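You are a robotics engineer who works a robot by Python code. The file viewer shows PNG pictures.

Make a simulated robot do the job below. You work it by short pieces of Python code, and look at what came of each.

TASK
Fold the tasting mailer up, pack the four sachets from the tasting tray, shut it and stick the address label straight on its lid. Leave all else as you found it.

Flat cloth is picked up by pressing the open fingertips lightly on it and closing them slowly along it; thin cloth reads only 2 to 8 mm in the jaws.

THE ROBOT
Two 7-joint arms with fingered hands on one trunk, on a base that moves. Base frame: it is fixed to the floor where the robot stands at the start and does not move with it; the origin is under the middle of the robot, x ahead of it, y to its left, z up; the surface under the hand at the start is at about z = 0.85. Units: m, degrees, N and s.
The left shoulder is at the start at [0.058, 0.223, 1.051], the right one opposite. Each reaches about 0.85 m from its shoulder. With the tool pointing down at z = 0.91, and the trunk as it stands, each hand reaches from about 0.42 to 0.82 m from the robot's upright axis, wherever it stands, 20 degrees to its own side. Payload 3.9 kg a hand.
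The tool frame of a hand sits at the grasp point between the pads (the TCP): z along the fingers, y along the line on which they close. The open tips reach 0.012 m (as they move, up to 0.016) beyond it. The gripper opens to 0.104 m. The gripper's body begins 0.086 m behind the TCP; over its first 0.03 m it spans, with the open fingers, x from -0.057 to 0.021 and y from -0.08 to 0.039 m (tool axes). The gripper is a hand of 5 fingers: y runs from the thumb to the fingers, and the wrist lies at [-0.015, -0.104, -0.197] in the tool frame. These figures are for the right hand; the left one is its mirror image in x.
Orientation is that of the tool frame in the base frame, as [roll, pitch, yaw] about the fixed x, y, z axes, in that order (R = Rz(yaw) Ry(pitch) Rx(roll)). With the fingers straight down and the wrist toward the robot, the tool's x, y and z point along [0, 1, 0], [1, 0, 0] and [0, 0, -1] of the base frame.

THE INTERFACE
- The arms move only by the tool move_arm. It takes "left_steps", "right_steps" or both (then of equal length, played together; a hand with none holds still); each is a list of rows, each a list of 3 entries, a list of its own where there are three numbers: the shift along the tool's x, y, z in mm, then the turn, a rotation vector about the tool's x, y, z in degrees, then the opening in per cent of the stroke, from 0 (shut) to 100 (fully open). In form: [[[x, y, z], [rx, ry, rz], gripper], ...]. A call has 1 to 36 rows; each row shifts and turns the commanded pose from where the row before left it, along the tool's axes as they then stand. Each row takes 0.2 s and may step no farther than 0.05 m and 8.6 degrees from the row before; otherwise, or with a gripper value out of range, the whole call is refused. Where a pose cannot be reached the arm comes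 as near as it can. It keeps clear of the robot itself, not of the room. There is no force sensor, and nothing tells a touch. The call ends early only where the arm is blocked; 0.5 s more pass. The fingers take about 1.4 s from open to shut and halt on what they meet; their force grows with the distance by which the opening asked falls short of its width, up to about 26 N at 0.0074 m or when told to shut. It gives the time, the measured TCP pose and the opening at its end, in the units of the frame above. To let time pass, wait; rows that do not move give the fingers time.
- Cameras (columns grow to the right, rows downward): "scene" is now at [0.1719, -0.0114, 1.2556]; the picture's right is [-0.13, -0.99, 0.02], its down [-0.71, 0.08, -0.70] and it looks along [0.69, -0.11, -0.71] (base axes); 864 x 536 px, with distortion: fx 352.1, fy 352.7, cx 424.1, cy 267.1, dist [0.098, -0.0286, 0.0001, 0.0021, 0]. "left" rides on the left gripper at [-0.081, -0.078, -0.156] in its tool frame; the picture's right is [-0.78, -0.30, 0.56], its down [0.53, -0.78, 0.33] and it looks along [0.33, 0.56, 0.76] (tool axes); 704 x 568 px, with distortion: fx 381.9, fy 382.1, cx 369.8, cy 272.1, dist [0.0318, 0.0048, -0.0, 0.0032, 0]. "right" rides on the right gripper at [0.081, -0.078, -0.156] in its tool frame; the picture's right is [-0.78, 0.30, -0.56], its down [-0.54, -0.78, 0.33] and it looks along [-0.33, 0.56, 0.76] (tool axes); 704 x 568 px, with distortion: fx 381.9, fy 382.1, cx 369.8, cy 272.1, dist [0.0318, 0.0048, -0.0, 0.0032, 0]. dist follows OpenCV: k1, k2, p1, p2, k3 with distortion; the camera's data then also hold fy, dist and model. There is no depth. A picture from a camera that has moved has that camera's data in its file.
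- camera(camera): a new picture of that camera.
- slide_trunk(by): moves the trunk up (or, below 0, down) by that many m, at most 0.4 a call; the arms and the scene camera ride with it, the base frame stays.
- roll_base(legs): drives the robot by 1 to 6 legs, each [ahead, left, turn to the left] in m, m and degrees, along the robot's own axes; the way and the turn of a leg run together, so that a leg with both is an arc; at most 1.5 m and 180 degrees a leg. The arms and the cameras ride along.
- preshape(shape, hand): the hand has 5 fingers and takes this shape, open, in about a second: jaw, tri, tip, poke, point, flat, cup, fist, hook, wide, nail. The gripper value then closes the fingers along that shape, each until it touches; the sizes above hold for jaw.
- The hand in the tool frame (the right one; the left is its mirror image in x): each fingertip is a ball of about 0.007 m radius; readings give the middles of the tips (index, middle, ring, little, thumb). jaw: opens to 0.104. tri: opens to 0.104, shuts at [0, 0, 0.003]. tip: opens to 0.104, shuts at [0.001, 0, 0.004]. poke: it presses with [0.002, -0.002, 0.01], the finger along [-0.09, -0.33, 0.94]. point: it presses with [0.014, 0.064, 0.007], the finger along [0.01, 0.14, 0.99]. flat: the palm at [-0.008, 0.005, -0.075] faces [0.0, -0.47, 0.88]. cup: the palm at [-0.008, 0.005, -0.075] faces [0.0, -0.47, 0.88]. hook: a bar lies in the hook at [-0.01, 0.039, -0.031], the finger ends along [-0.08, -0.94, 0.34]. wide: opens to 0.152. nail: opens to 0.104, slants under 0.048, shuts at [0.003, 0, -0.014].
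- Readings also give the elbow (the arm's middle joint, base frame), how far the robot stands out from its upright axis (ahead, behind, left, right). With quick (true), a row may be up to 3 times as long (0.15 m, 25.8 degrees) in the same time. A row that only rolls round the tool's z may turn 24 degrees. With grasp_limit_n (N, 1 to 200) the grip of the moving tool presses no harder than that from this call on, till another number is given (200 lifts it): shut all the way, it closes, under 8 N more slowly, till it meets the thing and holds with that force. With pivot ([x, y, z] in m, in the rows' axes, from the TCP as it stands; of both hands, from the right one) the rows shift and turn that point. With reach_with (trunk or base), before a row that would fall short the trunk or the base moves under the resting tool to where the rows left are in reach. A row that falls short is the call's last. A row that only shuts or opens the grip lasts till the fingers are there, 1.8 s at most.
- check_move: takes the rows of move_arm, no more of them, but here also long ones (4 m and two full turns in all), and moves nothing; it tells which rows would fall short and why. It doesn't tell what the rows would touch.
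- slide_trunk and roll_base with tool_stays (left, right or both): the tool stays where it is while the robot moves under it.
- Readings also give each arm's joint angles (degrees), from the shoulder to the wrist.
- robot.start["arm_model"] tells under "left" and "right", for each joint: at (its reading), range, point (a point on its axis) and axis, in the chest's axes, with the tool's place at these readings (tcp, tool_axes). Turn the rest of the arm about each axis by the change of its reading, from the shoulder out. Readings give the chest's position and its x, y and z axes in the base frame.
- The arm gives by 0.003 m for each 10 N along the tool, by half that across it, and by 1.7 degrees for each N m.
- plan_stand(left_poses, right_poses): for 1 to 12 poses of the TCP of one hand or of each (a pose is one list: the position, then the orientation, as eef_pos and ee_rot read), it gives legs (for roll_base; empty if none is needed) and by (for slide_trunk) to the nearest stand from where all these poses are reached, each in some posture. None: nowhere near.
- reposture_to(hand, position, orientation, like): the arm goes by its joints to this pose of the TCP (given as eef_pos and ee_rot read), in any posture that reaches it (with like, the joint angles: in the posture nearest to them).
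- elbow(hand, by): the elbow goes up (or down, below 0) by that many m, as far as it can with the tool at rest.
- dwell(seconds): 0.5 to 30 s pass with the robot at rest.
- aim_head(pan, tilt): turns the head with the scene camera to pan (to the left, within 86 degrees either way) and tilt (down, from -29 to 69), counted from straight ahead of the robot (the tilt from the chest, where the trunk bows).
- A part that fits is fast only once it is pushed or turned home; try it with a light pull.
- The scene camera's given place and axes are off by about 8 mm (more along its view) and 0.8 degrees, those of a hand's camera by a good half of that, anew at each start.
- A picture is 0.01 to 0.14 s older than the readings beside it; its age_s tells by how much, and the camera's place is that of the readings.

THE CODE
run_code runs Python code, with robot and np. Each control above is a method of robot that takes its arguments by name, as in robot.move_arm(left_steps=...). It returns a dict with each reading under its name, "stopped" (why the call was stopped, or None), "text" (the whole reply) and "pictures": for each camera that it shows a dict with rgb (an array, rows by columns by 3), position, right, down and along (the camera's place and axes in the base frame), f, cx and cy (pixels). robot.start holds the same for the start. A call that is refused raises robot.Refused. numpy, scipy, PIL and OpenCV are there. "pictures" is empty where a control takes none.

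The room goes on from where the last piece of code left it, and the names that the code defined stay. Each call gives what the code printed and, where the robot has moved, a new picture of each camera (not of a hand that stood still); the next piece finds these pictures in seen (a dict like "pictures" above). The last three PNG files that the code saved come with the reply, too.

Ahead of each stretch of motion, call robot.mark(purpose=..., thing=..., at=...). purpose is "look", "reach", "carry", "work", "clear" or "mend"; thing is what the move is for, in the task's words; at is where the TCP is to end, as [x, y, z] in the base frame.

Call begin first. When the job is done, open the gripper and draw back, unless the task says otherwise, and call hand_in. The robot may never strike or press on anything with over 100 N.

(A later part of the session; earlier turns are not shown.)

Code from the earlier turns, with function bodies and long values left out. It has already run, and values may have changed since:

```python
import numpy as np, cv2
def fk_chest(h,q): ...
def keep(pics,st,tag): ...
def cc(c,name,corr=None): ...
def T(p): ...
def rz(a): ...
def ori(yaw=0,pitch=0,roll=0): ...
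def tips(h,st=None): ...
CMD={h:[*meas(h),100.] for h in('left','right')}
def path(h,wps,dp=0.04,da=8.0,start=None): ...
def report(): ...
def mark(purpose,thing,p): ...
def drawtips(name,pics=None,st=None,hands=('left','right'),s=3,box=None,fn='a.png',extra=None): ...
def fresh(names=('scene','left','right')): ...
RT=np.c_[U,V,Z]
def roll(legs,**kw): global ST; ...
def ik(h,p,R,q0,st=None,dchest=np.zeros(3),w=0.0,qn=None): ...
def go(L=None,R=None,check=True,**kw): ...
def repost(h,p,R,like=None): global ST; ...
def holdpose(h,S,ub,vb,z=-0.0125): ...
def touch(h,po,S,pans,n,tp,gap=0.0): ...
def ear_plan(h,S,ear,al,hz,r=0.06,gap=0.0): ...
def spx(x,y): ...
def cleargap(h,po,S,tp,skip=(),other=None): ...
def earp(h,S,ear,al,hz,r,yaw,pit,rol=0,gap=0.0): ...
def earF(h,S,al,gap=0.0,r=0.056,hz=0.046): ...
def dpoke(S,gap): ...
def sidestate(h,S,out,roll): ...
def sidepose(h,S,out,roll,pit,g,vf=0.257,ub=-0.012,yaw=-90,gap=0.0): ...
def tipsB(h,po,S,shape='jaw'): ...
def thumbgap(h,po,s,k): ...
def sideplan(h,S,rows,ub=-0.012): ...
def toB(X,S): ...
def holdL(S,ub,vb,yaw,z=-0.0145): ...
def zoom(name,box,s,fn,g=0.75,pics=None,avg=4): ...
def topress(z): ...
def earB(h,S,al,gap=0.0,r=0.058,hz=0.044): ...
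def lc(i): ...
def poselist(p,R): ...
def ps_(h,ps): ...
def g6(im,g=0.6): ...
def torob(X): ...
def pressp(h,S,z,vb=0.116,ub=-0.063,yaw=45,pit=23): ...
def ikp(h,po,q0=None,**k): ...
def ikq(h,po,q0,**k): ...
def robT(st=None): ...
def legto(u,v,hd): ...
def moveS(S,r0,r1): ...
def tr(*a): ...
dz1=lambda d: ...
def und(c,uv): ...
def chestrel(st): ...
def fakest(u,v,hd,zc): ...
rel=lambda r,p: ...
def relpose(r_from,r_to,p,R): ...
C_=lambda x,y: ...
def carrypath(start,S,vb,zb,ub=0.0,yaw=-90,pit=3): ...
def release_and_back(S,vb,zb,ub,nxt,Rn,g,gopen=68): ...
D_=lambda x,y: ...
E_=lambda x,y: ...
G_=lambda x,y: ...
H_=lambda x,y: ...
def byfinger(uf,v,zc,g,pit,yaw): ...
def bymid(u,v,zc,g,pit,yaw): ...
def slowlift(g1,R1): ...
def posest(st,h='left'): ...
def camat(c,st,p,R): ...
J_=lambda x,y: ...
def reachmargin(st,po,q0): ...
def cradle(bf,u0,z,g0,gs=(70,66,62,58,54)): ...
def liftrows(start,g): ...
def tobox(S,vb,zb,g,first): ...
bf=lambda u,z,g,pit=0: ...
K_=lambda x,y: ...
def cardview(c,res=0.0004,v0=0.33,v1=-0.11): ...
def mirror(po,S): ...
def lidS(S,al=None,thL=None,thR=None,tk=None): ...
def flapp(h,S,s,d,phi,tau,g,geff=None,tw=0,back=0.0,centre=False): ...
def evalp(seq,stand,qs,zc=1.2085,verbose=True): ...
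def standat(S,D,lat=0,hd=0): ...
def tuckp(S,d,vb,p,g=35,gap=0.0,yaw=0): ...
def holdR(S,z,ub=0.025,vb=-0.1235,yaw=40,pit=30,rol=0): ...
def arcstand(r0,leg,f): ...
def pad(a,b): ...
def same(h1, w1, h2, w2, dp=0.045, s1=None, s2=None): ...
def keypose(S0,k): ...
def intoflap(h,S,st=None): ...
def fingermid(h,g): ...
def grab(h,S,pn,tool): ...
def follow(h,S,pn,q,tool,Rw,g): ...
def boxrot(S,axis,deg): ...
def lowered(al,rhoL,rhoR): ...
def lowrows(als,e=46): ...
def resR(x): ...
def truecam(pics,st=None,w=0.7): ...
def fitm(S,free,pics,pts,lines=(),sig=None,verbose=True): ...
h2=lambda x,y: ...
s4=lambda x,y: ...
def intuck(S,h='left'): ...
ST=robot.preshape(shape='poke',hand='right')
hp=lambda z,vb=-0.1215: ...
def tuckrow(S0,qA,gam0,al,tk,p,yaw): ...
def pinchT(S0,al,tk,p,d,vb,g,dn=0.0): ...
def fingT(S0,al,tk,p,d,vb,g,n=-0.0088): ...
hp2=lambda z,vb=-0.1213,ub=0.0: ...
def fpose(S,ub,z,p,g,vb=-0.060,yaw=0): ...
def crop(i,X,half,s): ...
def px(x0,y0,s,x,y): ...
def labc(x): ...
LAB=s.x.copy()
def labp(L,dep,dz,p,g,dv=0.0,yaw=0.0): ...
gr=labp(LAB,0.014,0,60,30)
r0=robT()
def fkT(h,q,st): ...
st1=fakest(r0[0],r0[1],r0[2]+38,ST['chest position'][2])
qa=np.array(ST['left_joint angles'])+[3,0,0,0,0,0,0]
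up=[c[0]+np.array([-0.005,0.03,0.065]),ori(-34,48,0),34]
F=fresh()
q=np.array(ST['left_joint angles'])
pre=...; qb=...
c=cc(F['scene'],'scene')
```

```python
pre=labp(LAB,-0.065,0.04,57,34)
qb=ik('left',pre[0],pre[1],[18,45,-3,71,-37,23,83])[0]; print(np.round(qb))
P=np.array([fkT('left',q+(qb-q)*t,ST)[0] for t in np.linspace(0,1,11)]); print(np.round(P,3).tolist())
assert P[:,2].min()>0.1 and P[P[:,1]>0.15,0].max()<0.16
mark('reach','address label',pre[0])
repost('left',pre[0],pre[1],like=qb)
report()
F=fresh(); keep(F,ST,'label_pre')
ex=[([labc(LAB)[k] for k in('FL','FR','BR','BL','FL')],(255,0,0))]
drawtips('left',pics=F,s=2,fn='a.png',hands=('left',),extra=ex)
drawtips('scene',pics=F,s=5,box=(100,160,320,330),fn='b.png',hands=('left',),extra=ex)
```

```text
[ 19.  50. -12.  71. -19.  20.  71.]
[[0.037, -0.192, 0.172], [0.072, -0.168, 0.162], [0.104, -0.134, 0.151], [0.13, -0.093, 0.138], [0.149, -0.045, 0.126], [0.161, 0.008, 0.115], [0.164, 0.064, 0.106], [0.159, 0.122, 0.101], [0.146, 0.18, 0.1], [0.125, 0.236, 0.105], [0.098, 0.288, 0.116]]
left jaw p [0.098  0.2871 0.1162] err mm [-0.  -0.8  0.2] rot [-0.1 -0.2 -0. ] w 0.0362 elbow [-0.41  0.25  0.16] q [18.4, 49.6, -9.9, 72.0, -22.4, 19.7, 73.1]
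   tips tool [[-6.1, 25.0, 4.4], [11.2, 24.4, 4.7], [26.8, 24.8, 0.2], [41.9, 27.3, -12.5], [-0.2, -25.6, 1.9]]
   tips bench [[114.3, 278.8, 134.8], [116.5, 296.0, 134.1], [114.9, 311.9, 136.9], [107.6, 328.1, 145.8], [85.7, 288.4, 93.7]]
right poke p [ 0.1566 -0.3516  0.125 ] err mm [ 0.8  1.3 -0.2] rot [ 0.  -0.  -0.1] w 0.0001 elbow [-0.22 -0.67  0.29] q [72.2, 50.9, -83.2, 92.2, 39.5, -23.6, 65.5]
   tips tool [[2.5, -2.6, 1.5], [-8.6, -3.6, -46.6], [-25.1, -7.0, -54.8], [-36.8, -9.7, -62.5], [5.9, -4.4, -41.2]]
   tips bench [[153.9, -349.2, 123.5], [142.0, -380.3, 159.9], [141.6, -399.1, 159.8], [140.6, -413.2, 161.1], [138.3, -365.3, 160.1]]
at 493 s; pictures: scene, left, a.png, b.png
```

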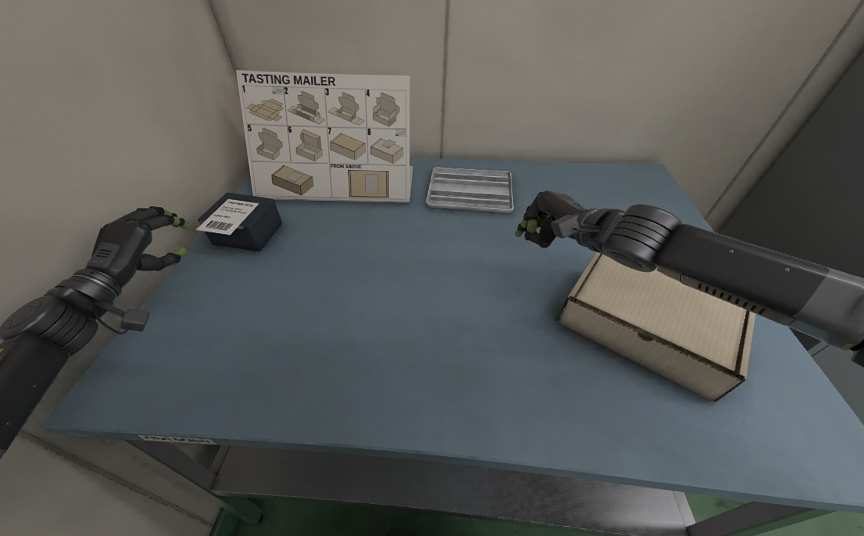

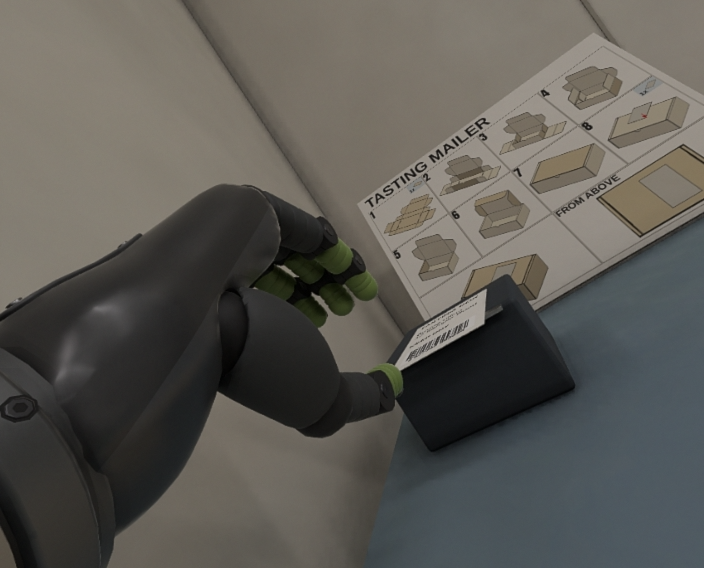

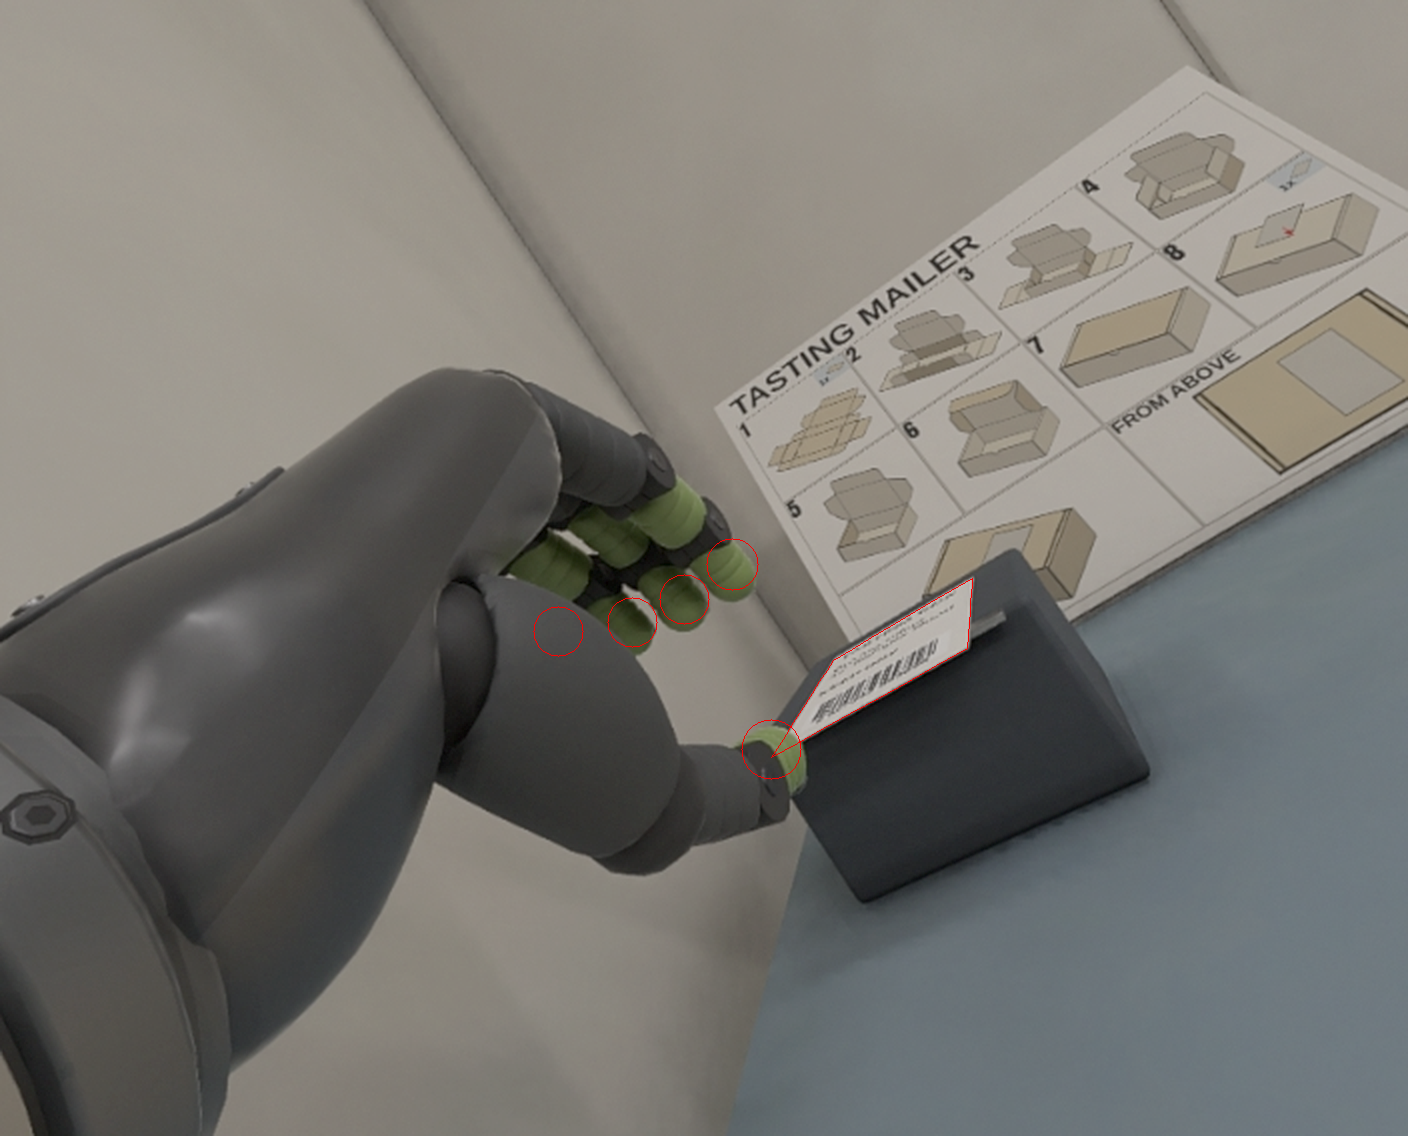

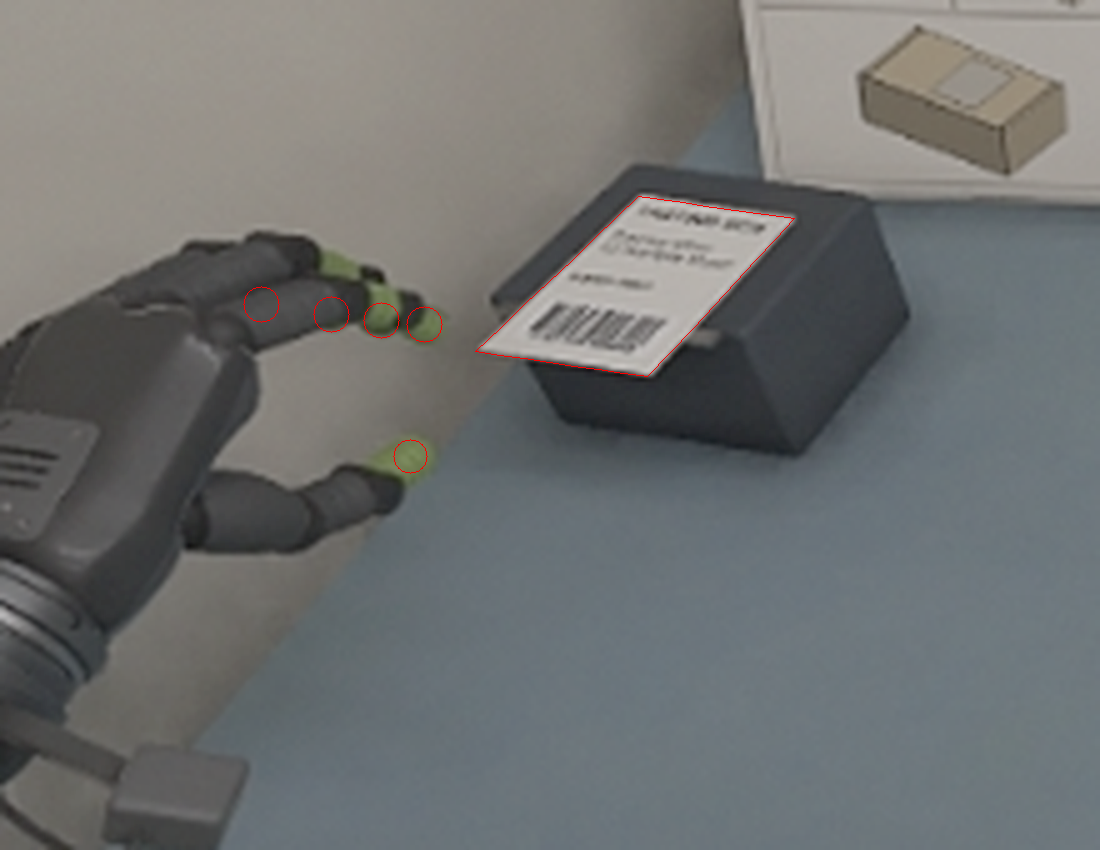

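```python
wp=[labp(LAB,-0.025,0.003,60,27)+[2],labp(LAB,0.0,0.0,60,24)+[1],labp(LAB,0.015,0.0,60,24)+[1]]
mark('reach','address label',wp[-1][0])
r=go(L=path('left',wp))
F=fresh()
def inlab(L,h='left'): return np.round(((np.array(tips(h))-np.array(L[:3]))@rz(L[3])+[L[5]/2,0,0])*1000,1)
print(inlab(LAB))
drawtips('left',pics=F,s=3,box=(200,150,620,500),fn='a.png',hands=('left',),extra=ex)
drawtips('scene',pics=F,s=6,box=(130,170,310,310),fn='b.png',hands=('left',),extra=ex)
```

```text
t 494.1
left jaw p [0.1771 0.2758 0.0758] err mm [-0.2 -2.1 -0.1] rot [ 0.1 -0.2 -0. ] w 0.0249 elbow [-0.31  0.2   0.15] q [38.3, 34.5, -12.5, 41.2, -26.1, 34.1, 60.8]
   tips tool [[-5.7, 14.8, 3.1], [10.6, 19.2, 1.7], [27.7, 20.1, 0.5], [41.3, 23.5, -12.1], [0.3, -12.8, 1.1]]
   tips bench [[186.4, 268.9, 87.1], [189.4, 284.9, 91.5], [191.0, 302.0, 92.9], [183.6, 316.7, 102.1], [171.7, 276.8, 64.2]]
right poke p [ 0.1565 -0.352   0.125 ] err mm [ 0.7  0.9 -0.2] rot [ 0.  -0.  -0.1] w 0.0001 elbow [-0.22 -0.67  0.29] q [72.1, 51.0, -83.0, 92.5, 39.4, -23.7, 65.6]
   tips tool [[2.5, -2.6, 1.5], [-8.6, -3.6, -46.6], [-25.1, -7.0, -54.8], [-36.8, -9.7, -62.5], [5.9, -4.4, -41.2]]
   tips bench [[153.8, -349.5, 123.5], [141.9, -380.7, 159.9], [141.6, -399.4, 159.8], [140.5, -413.6, 161.1], [138.2, -365.6, 160.1]]
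[[22.4 -8.8 13.4]
 [23.4  7.5 17.9]
 [22.9 24.6 19.2]
 [13.7 38.2 28.4]
 [ 6.8 -2.8 -9.5]]
at 494 s; pictures: scene, left, a.png, b.png
```

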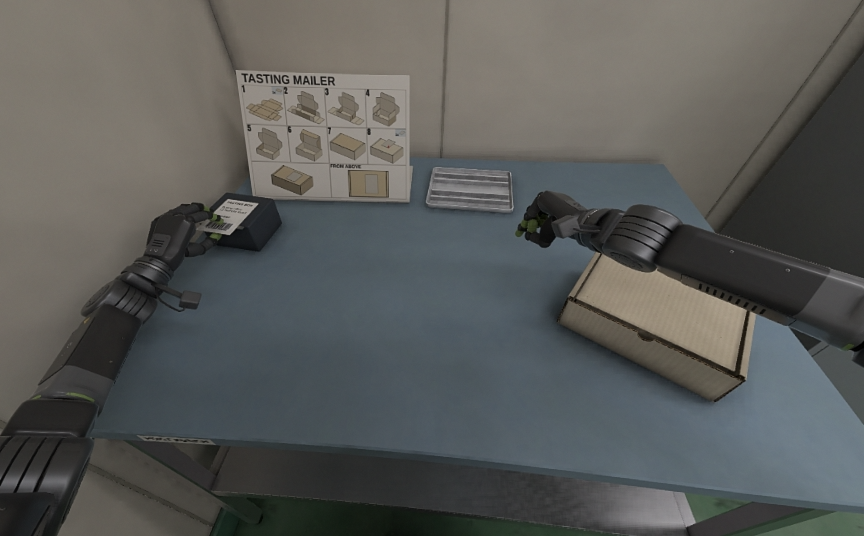

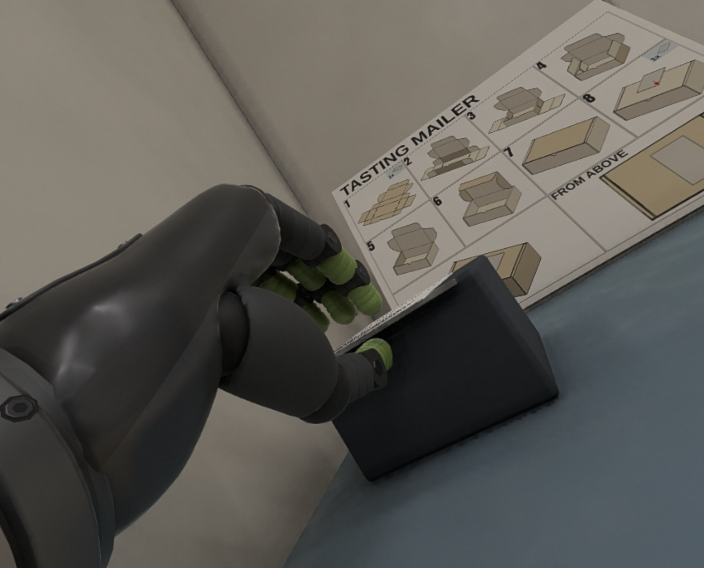

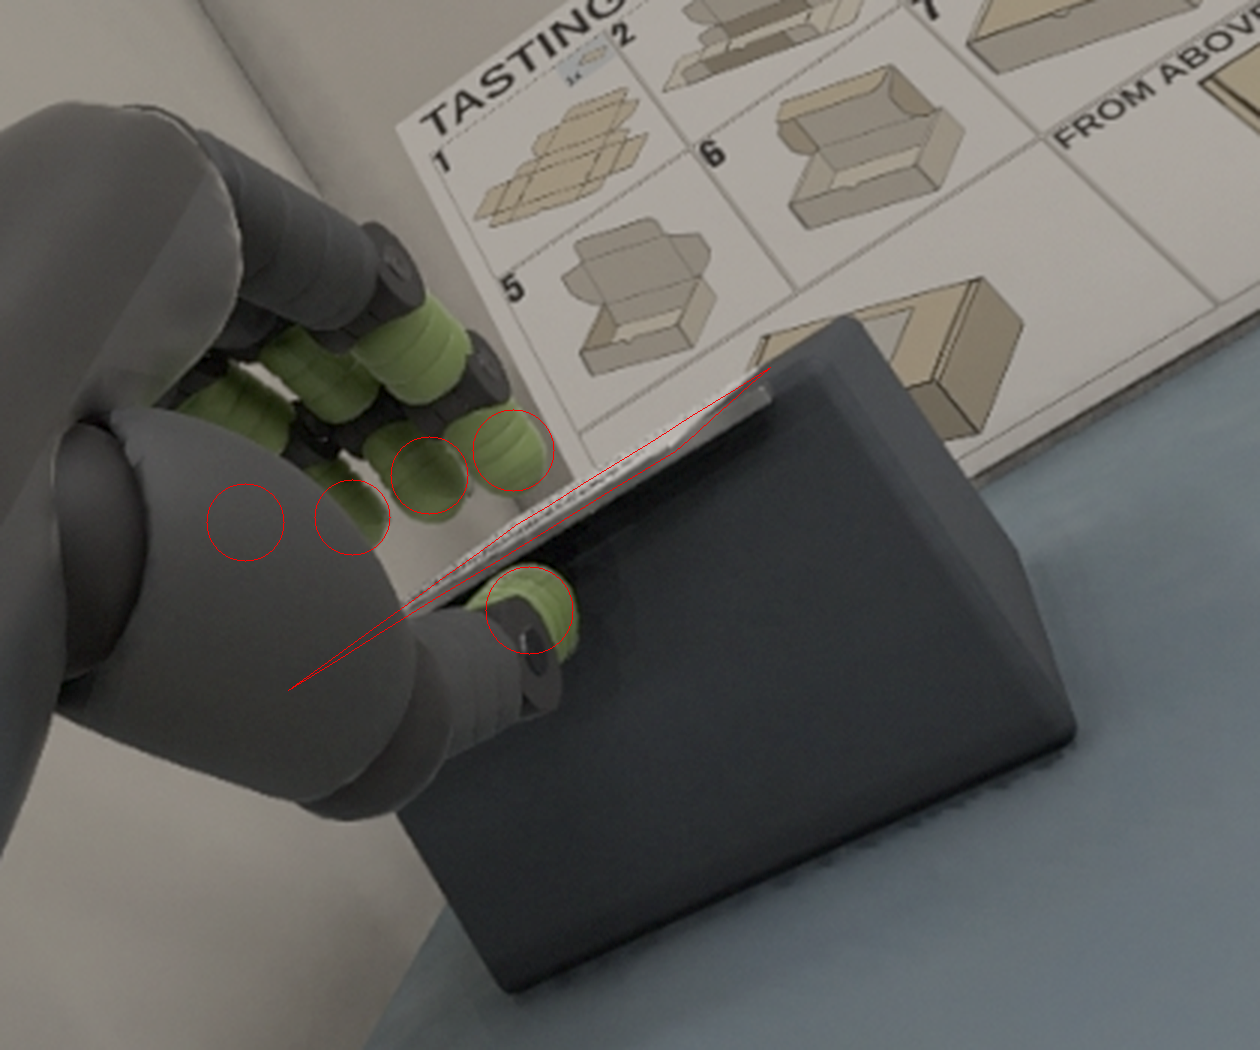

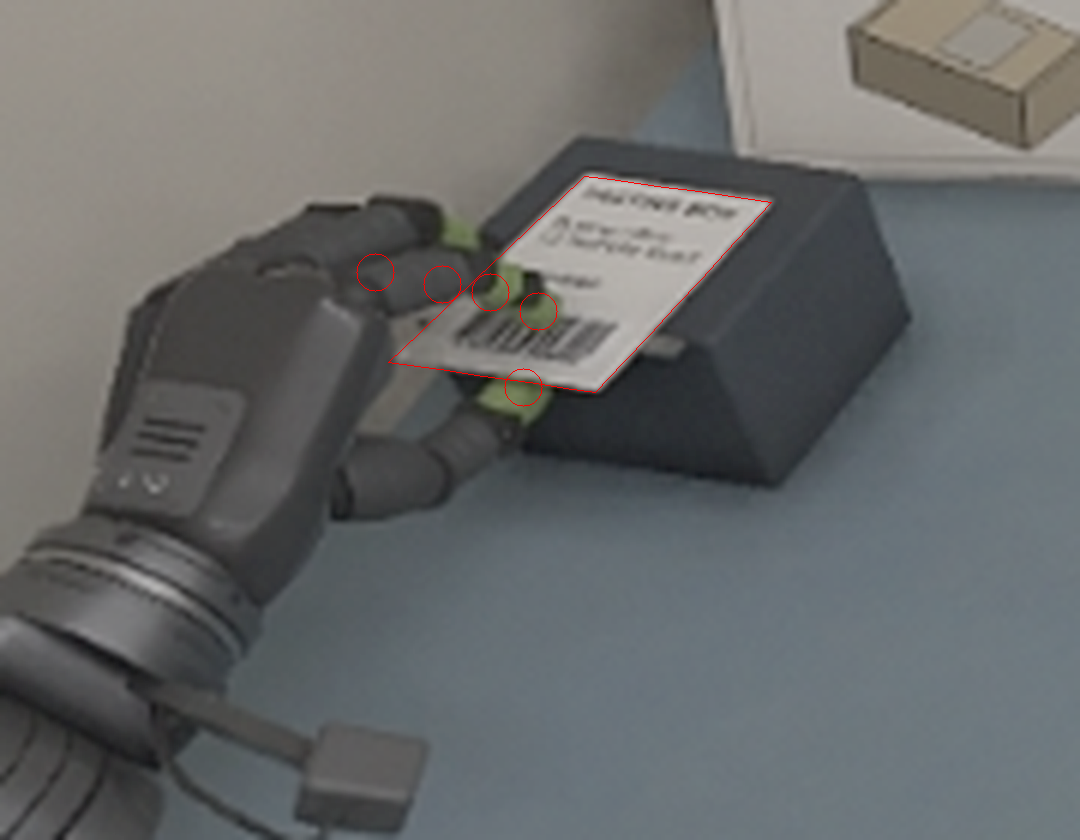

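```python
g0=labp(LAB,0.017,0.0005,60,24); g1=[g0[0],g0[1],0]
mark('reach','address label',g0[0])
r=go(L=[[g0[0],g0[1],12],g1,g1],grasp_limit_n=8,quiet=True)
report()
print(inlab(LAB))
F=fresh()
drawtips('left',pics=F,s=3,box=(200,150,620,500),fn='a.png',hands=(),extra=ex)
drawtips('scene',pics=F,s=6,box=(130,170,310,310),fn='b.png',hands=(),extra=ex)
```

```text
left jaw p [0.1798 0.2773 0.0782] err mm [ 0.6 -0.4  1.8] rot [-0.4 -0.1  0.1] w 0.0001 elbow [-0.31  0.2   0.15] q [39.0, 34.1, -12.4, 40.0, -26.1, 34.8, 60.3]
   tips tool [[-5.7, 6.3, 5.3], [10.8, 7.7, 4.1], [28.4, 3.9, 0.9], [42.5, 1.5, -11.6], [0.1, -8.7, 2.8]]
   tips bench [[186.8, 270.7, 81.1], [188.5, 287.1, 82.9], [186.1, 305.1, 81.1], [175.9, 320.6, 85.2], [178.0, 277.6, 69.3]]
right poke p [ 0.156  -0.352   0.1264] err mm [0.2 0.9 1.2] rot [ 0.  -0.  -0.1] w 0.0001 elbow [-0.22 -0.67  0.29] q [72.2, 50.9, -83.1, 92.3, 39.4, -23.7, 65.5]
   tips tool [[2.5, -2.6, 1.5], [-8.6, -3.6, -46.6], [-25.1, -7.0, -54.8], [-36.8, -9.7, -62.5], [5.9, -4.4, -41.2]]
   tips bench [[153.3, -349.5, 124.9], [141.3, -380.7, 161.3], [141.0, -399.4, 161.2], [140.0, -413.6, 162.5], [137.7, -365.6, 161.5]]
[[22.6 -7.   7.4]
 [22.2  9.5  9.2]
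 [17.6 27.1  7.5]
 [ 5.6 41.2 11.6]
 [13.  -1.2 -4.4]]
at 496 s; pictures: scene, left, a.png, b.png
```

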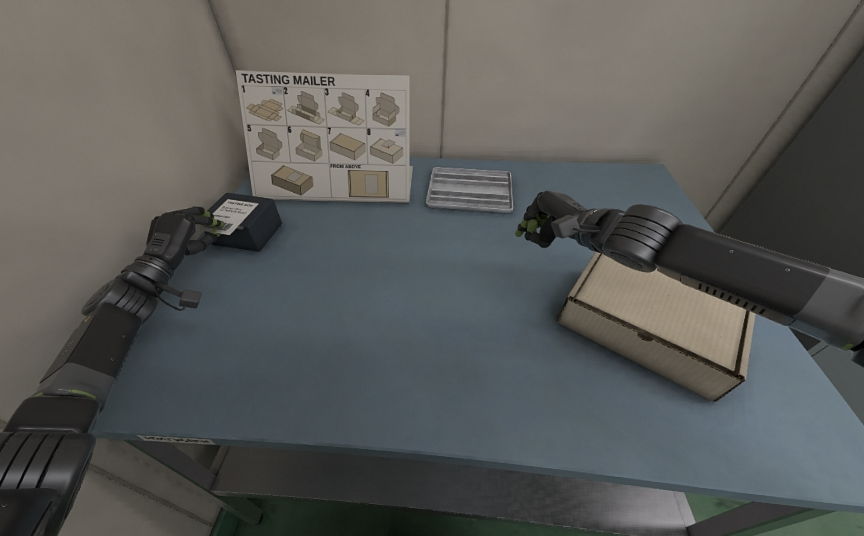

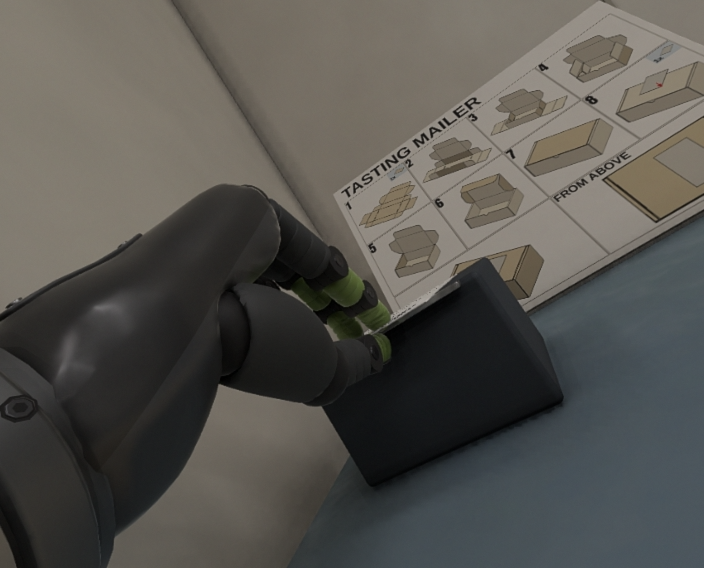

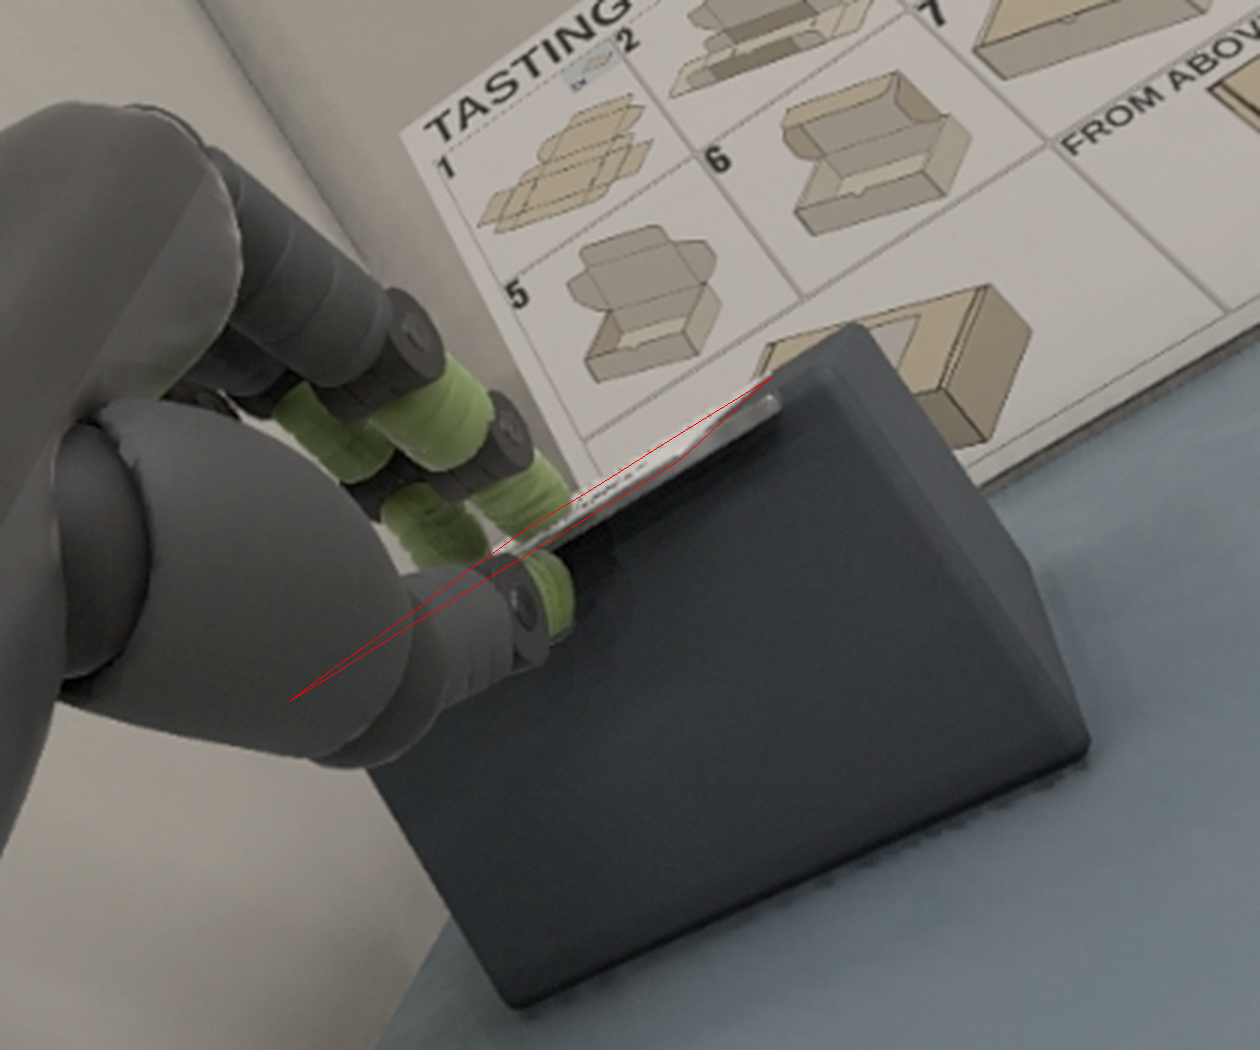

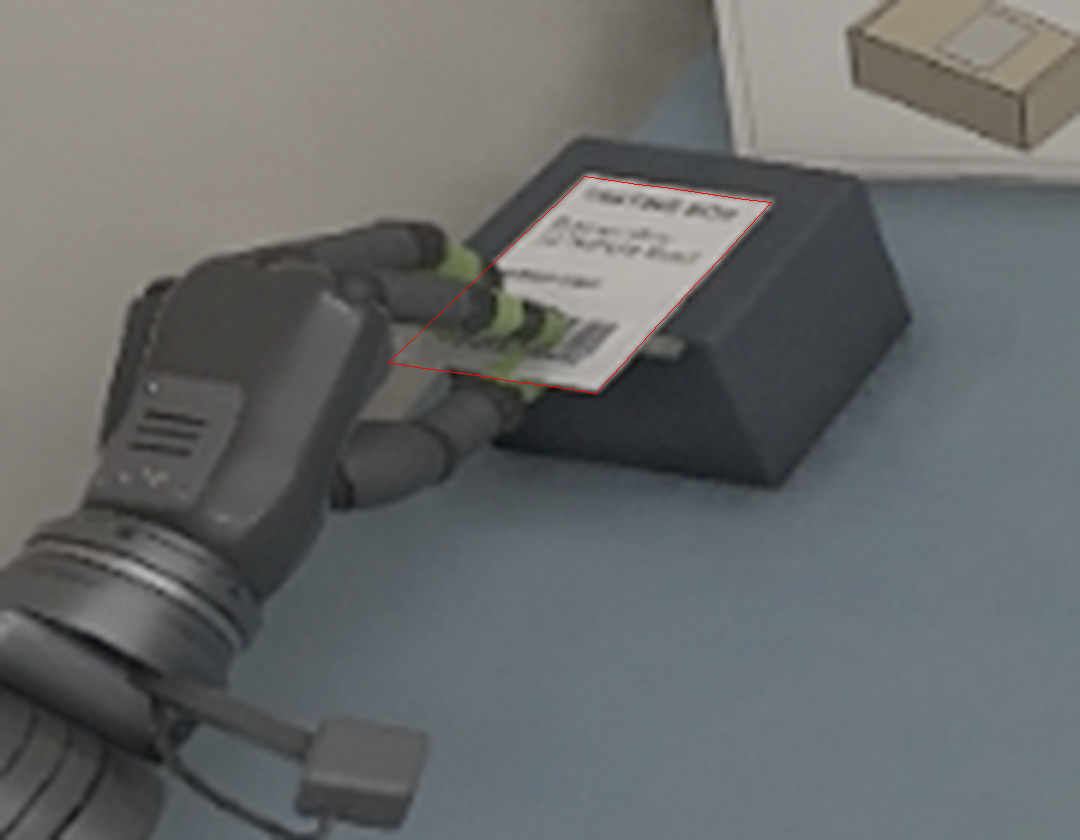

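```python
def arcp(a,extra=0.0): 
    r_=0.099; return labp(LAB,0.017+r_*(1-np.cos(np.radians(a))),0.0005+r_*np.sin(np.radians(a))+extra,60,0)
wp=[arcp(a)+[1] for a in (3,7,12,17)]
mark('carry','address label',arcp(30,0.03)[0])
r=go(L=path('left',wp))
F=fresh()
drawtips('left',pics=F,s=3,box=(200,150,620,500),fn='a.png',hands=(),extra=ex)
drawtips('scene',pics=F,s=6,box=(130,170,310,310),fn='b.png',hands=(),extra=ex)
```

```text
t 497.3
left jaw p [0.1839 0.2763 0.1053] err mm [ 0.4 -0.9 -0. ] rot [ 0.  -0.1 -0.1] w 0.0001 elbow [-0.32  0.21  0.16] q [38.8, 37.0, -15.1, 46.3, -26.6, 29.7, 65.4]
   tips tool [[-6.3, 5.1, 4.9], [11.0, 4.8, 3.2], [28.2, 3.0, -0.3], [42.5, 1.5, -11.6], [-1.4, -6.4, 2.9]]
   tips bench [[189.9, 269.2, 107.3], [190.5, 286.6, 107.8], [188.7, 304.1, 108.0], [180.0, 319.6, 112.3], [183.1, 275.0, 98.3]]
right poke p [ 0.1559 -0.3516  0.1265] err mm [0.1 1.3 1.3] rot [ 0.  -0.  -0.1] w 0.0001 elbow [-0.22 -0.67  0.29] q [72.2, 51.0, -83.1, 92.4, 39.4, -23.7, 65.6]
   tips tool [[2.5, -2.6, 1.5], [-8.6, -3.6, -46.6], [-25.1, -7.0, -54.8], [-36.8, -9.7, -62.5], [5.9, -4.4, -41.2]]
   tips bench [[153.2, -349.1, 125.0], [141.3, -380.3, 161.4], [141.0, -399.0, 161.3], [139.9, -413.2, 162.6], [137.6, -365.2, 161.6]]
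at 497 s; pictures: scene, left, a.png, b.png
```

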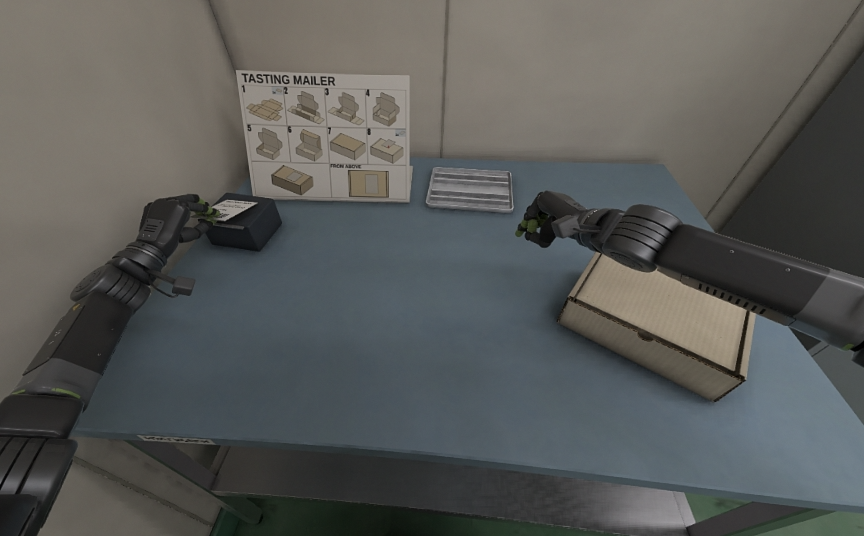

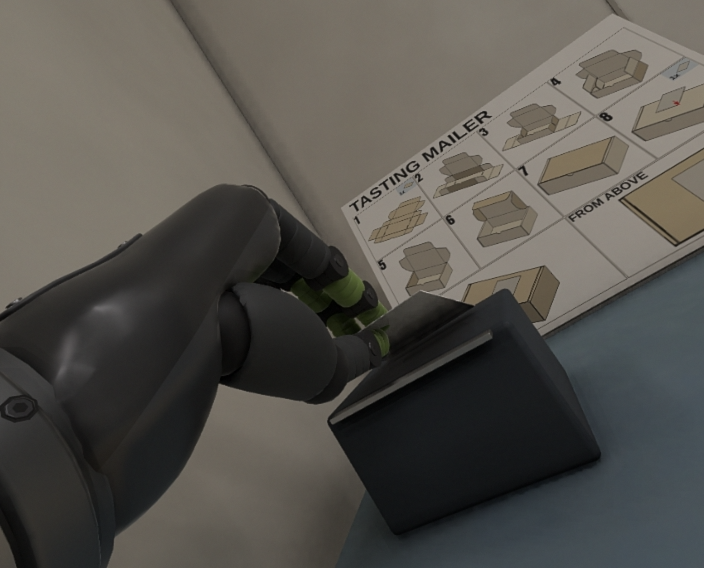

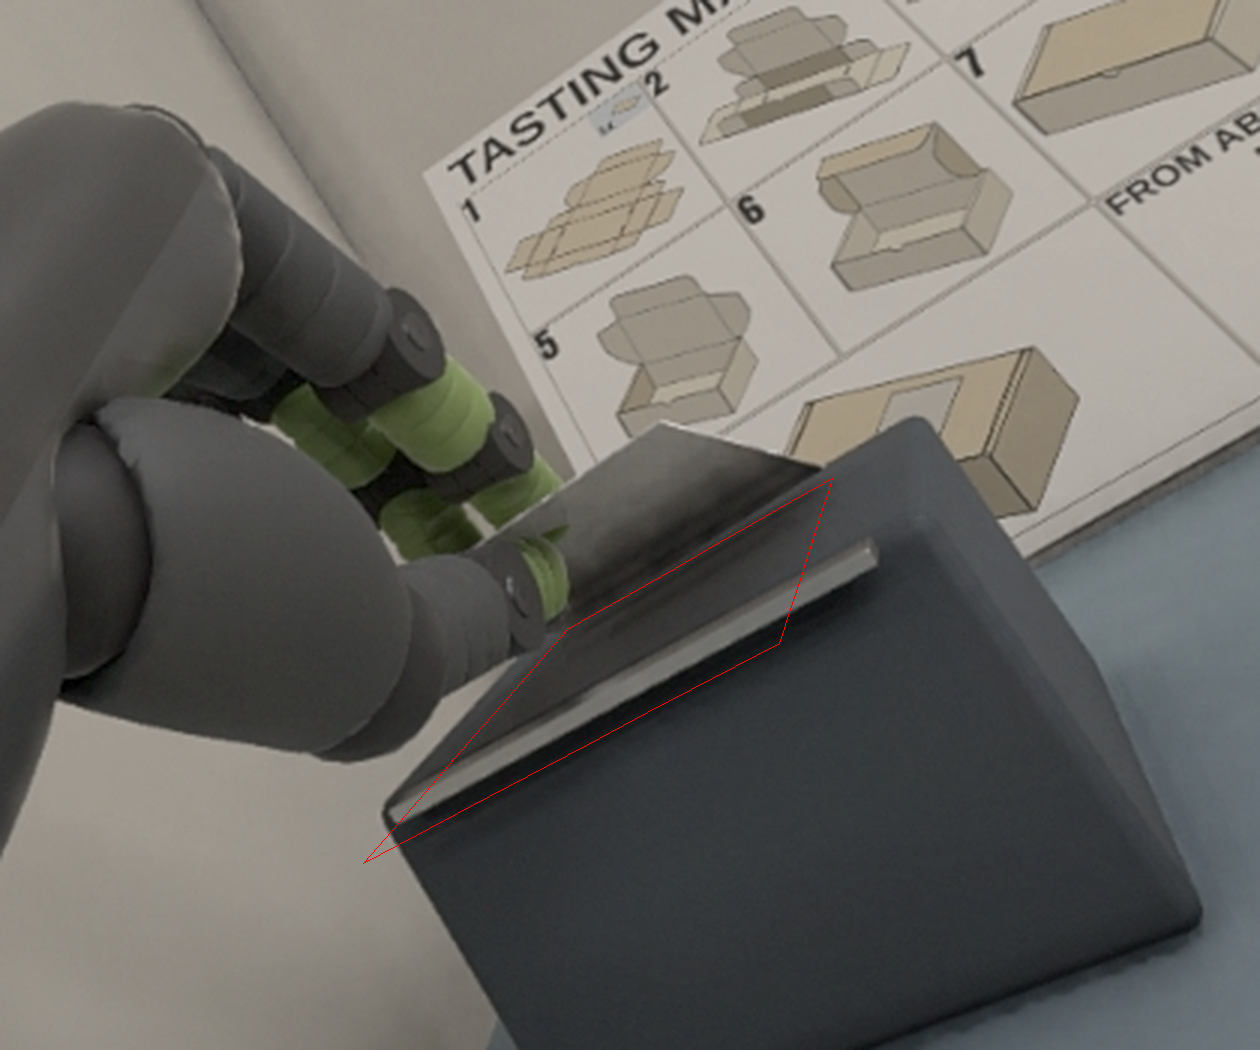

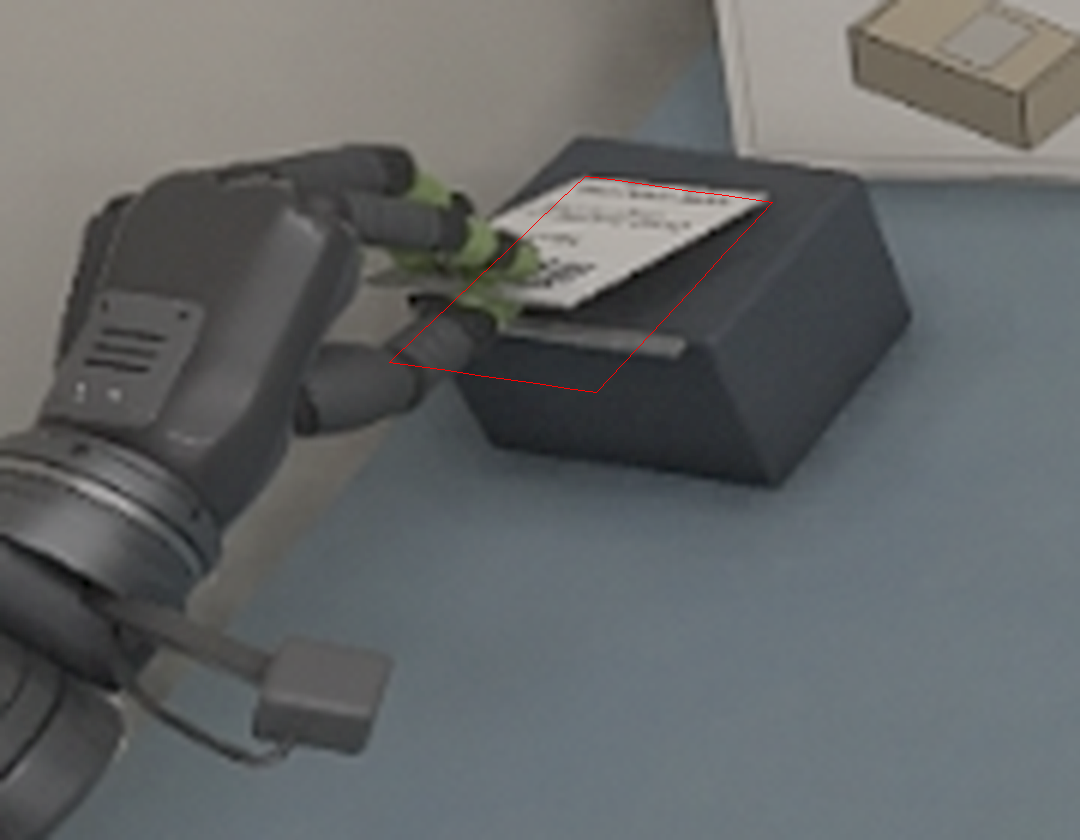

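```python
top=labp(LAB,-0.02,0.085,60,0)
wp=[arcp(23)+[1],arcp(29,0.002)+[1],labp(LAB,0.022,0.066,60,0)+[1],top+[3]]
mark('carry','address label',top[0])
r=go(L=path('left',wp))
F=fresh(); keep(F,ST,'label_up')
zoom('left',(200,150,620,500),3,'a.png')
zoom('scene',(110,130,290,270),6,'b.png',avg=6)
```

```text
t 499.0
left jaw p [0.1403 0.2815 0.1615] err mm [-2.2 -0.8  0.6] rot [ 0.  -0.2 -0. ] w 0.0001 elbow [-0.37  0.25  0.17] q [29.8, 48.4, -16.2, 67.4, -24.0, 18.8, 75.3]
   tips tool [[-6.3, 4.4, 3.7], [10.1, 4.1, 3.3], [26.3, 1.9, -0.1], [42.5, 1.5, -11.6], [0.3, -6.2, 1.9]]
   tips bench [[144.9, 274.5, 163.5], [146.4, 290.9, 163.4], [144.5, 307.4, 163.1], [136.5, 324.8, 168.5], [138.9, 281.9, 155.2]]
right poke p [ 0.156  -0.3514  0.1265] err mm [0.2 1.5 1.3] rot [ 0.  -0.  -0.1] w 0.0001 elbow [-0.22 -0.67  0.29] q [72.2, 50.9, -83.2, 92.2, 39.5, -23.6, 65.5]
   tips tool [[2.5, -2.6, 1.5], [-8.6, -3.6, -46.6], [-25.1, -7.0, -54.8], [-36.8, -9.7, -62.5], [5.9, -4.4, -41.2]]
   tips bench [[153.3, -349.0, 125.0], [141.3, -380.2, 161.4], [141.0, -398.9, 161.3], [140.0, -413.0, 162.6], [137.7, -365.1, 161.6]]
at 499 s; pictures: scene, left, a.png, b.png
```

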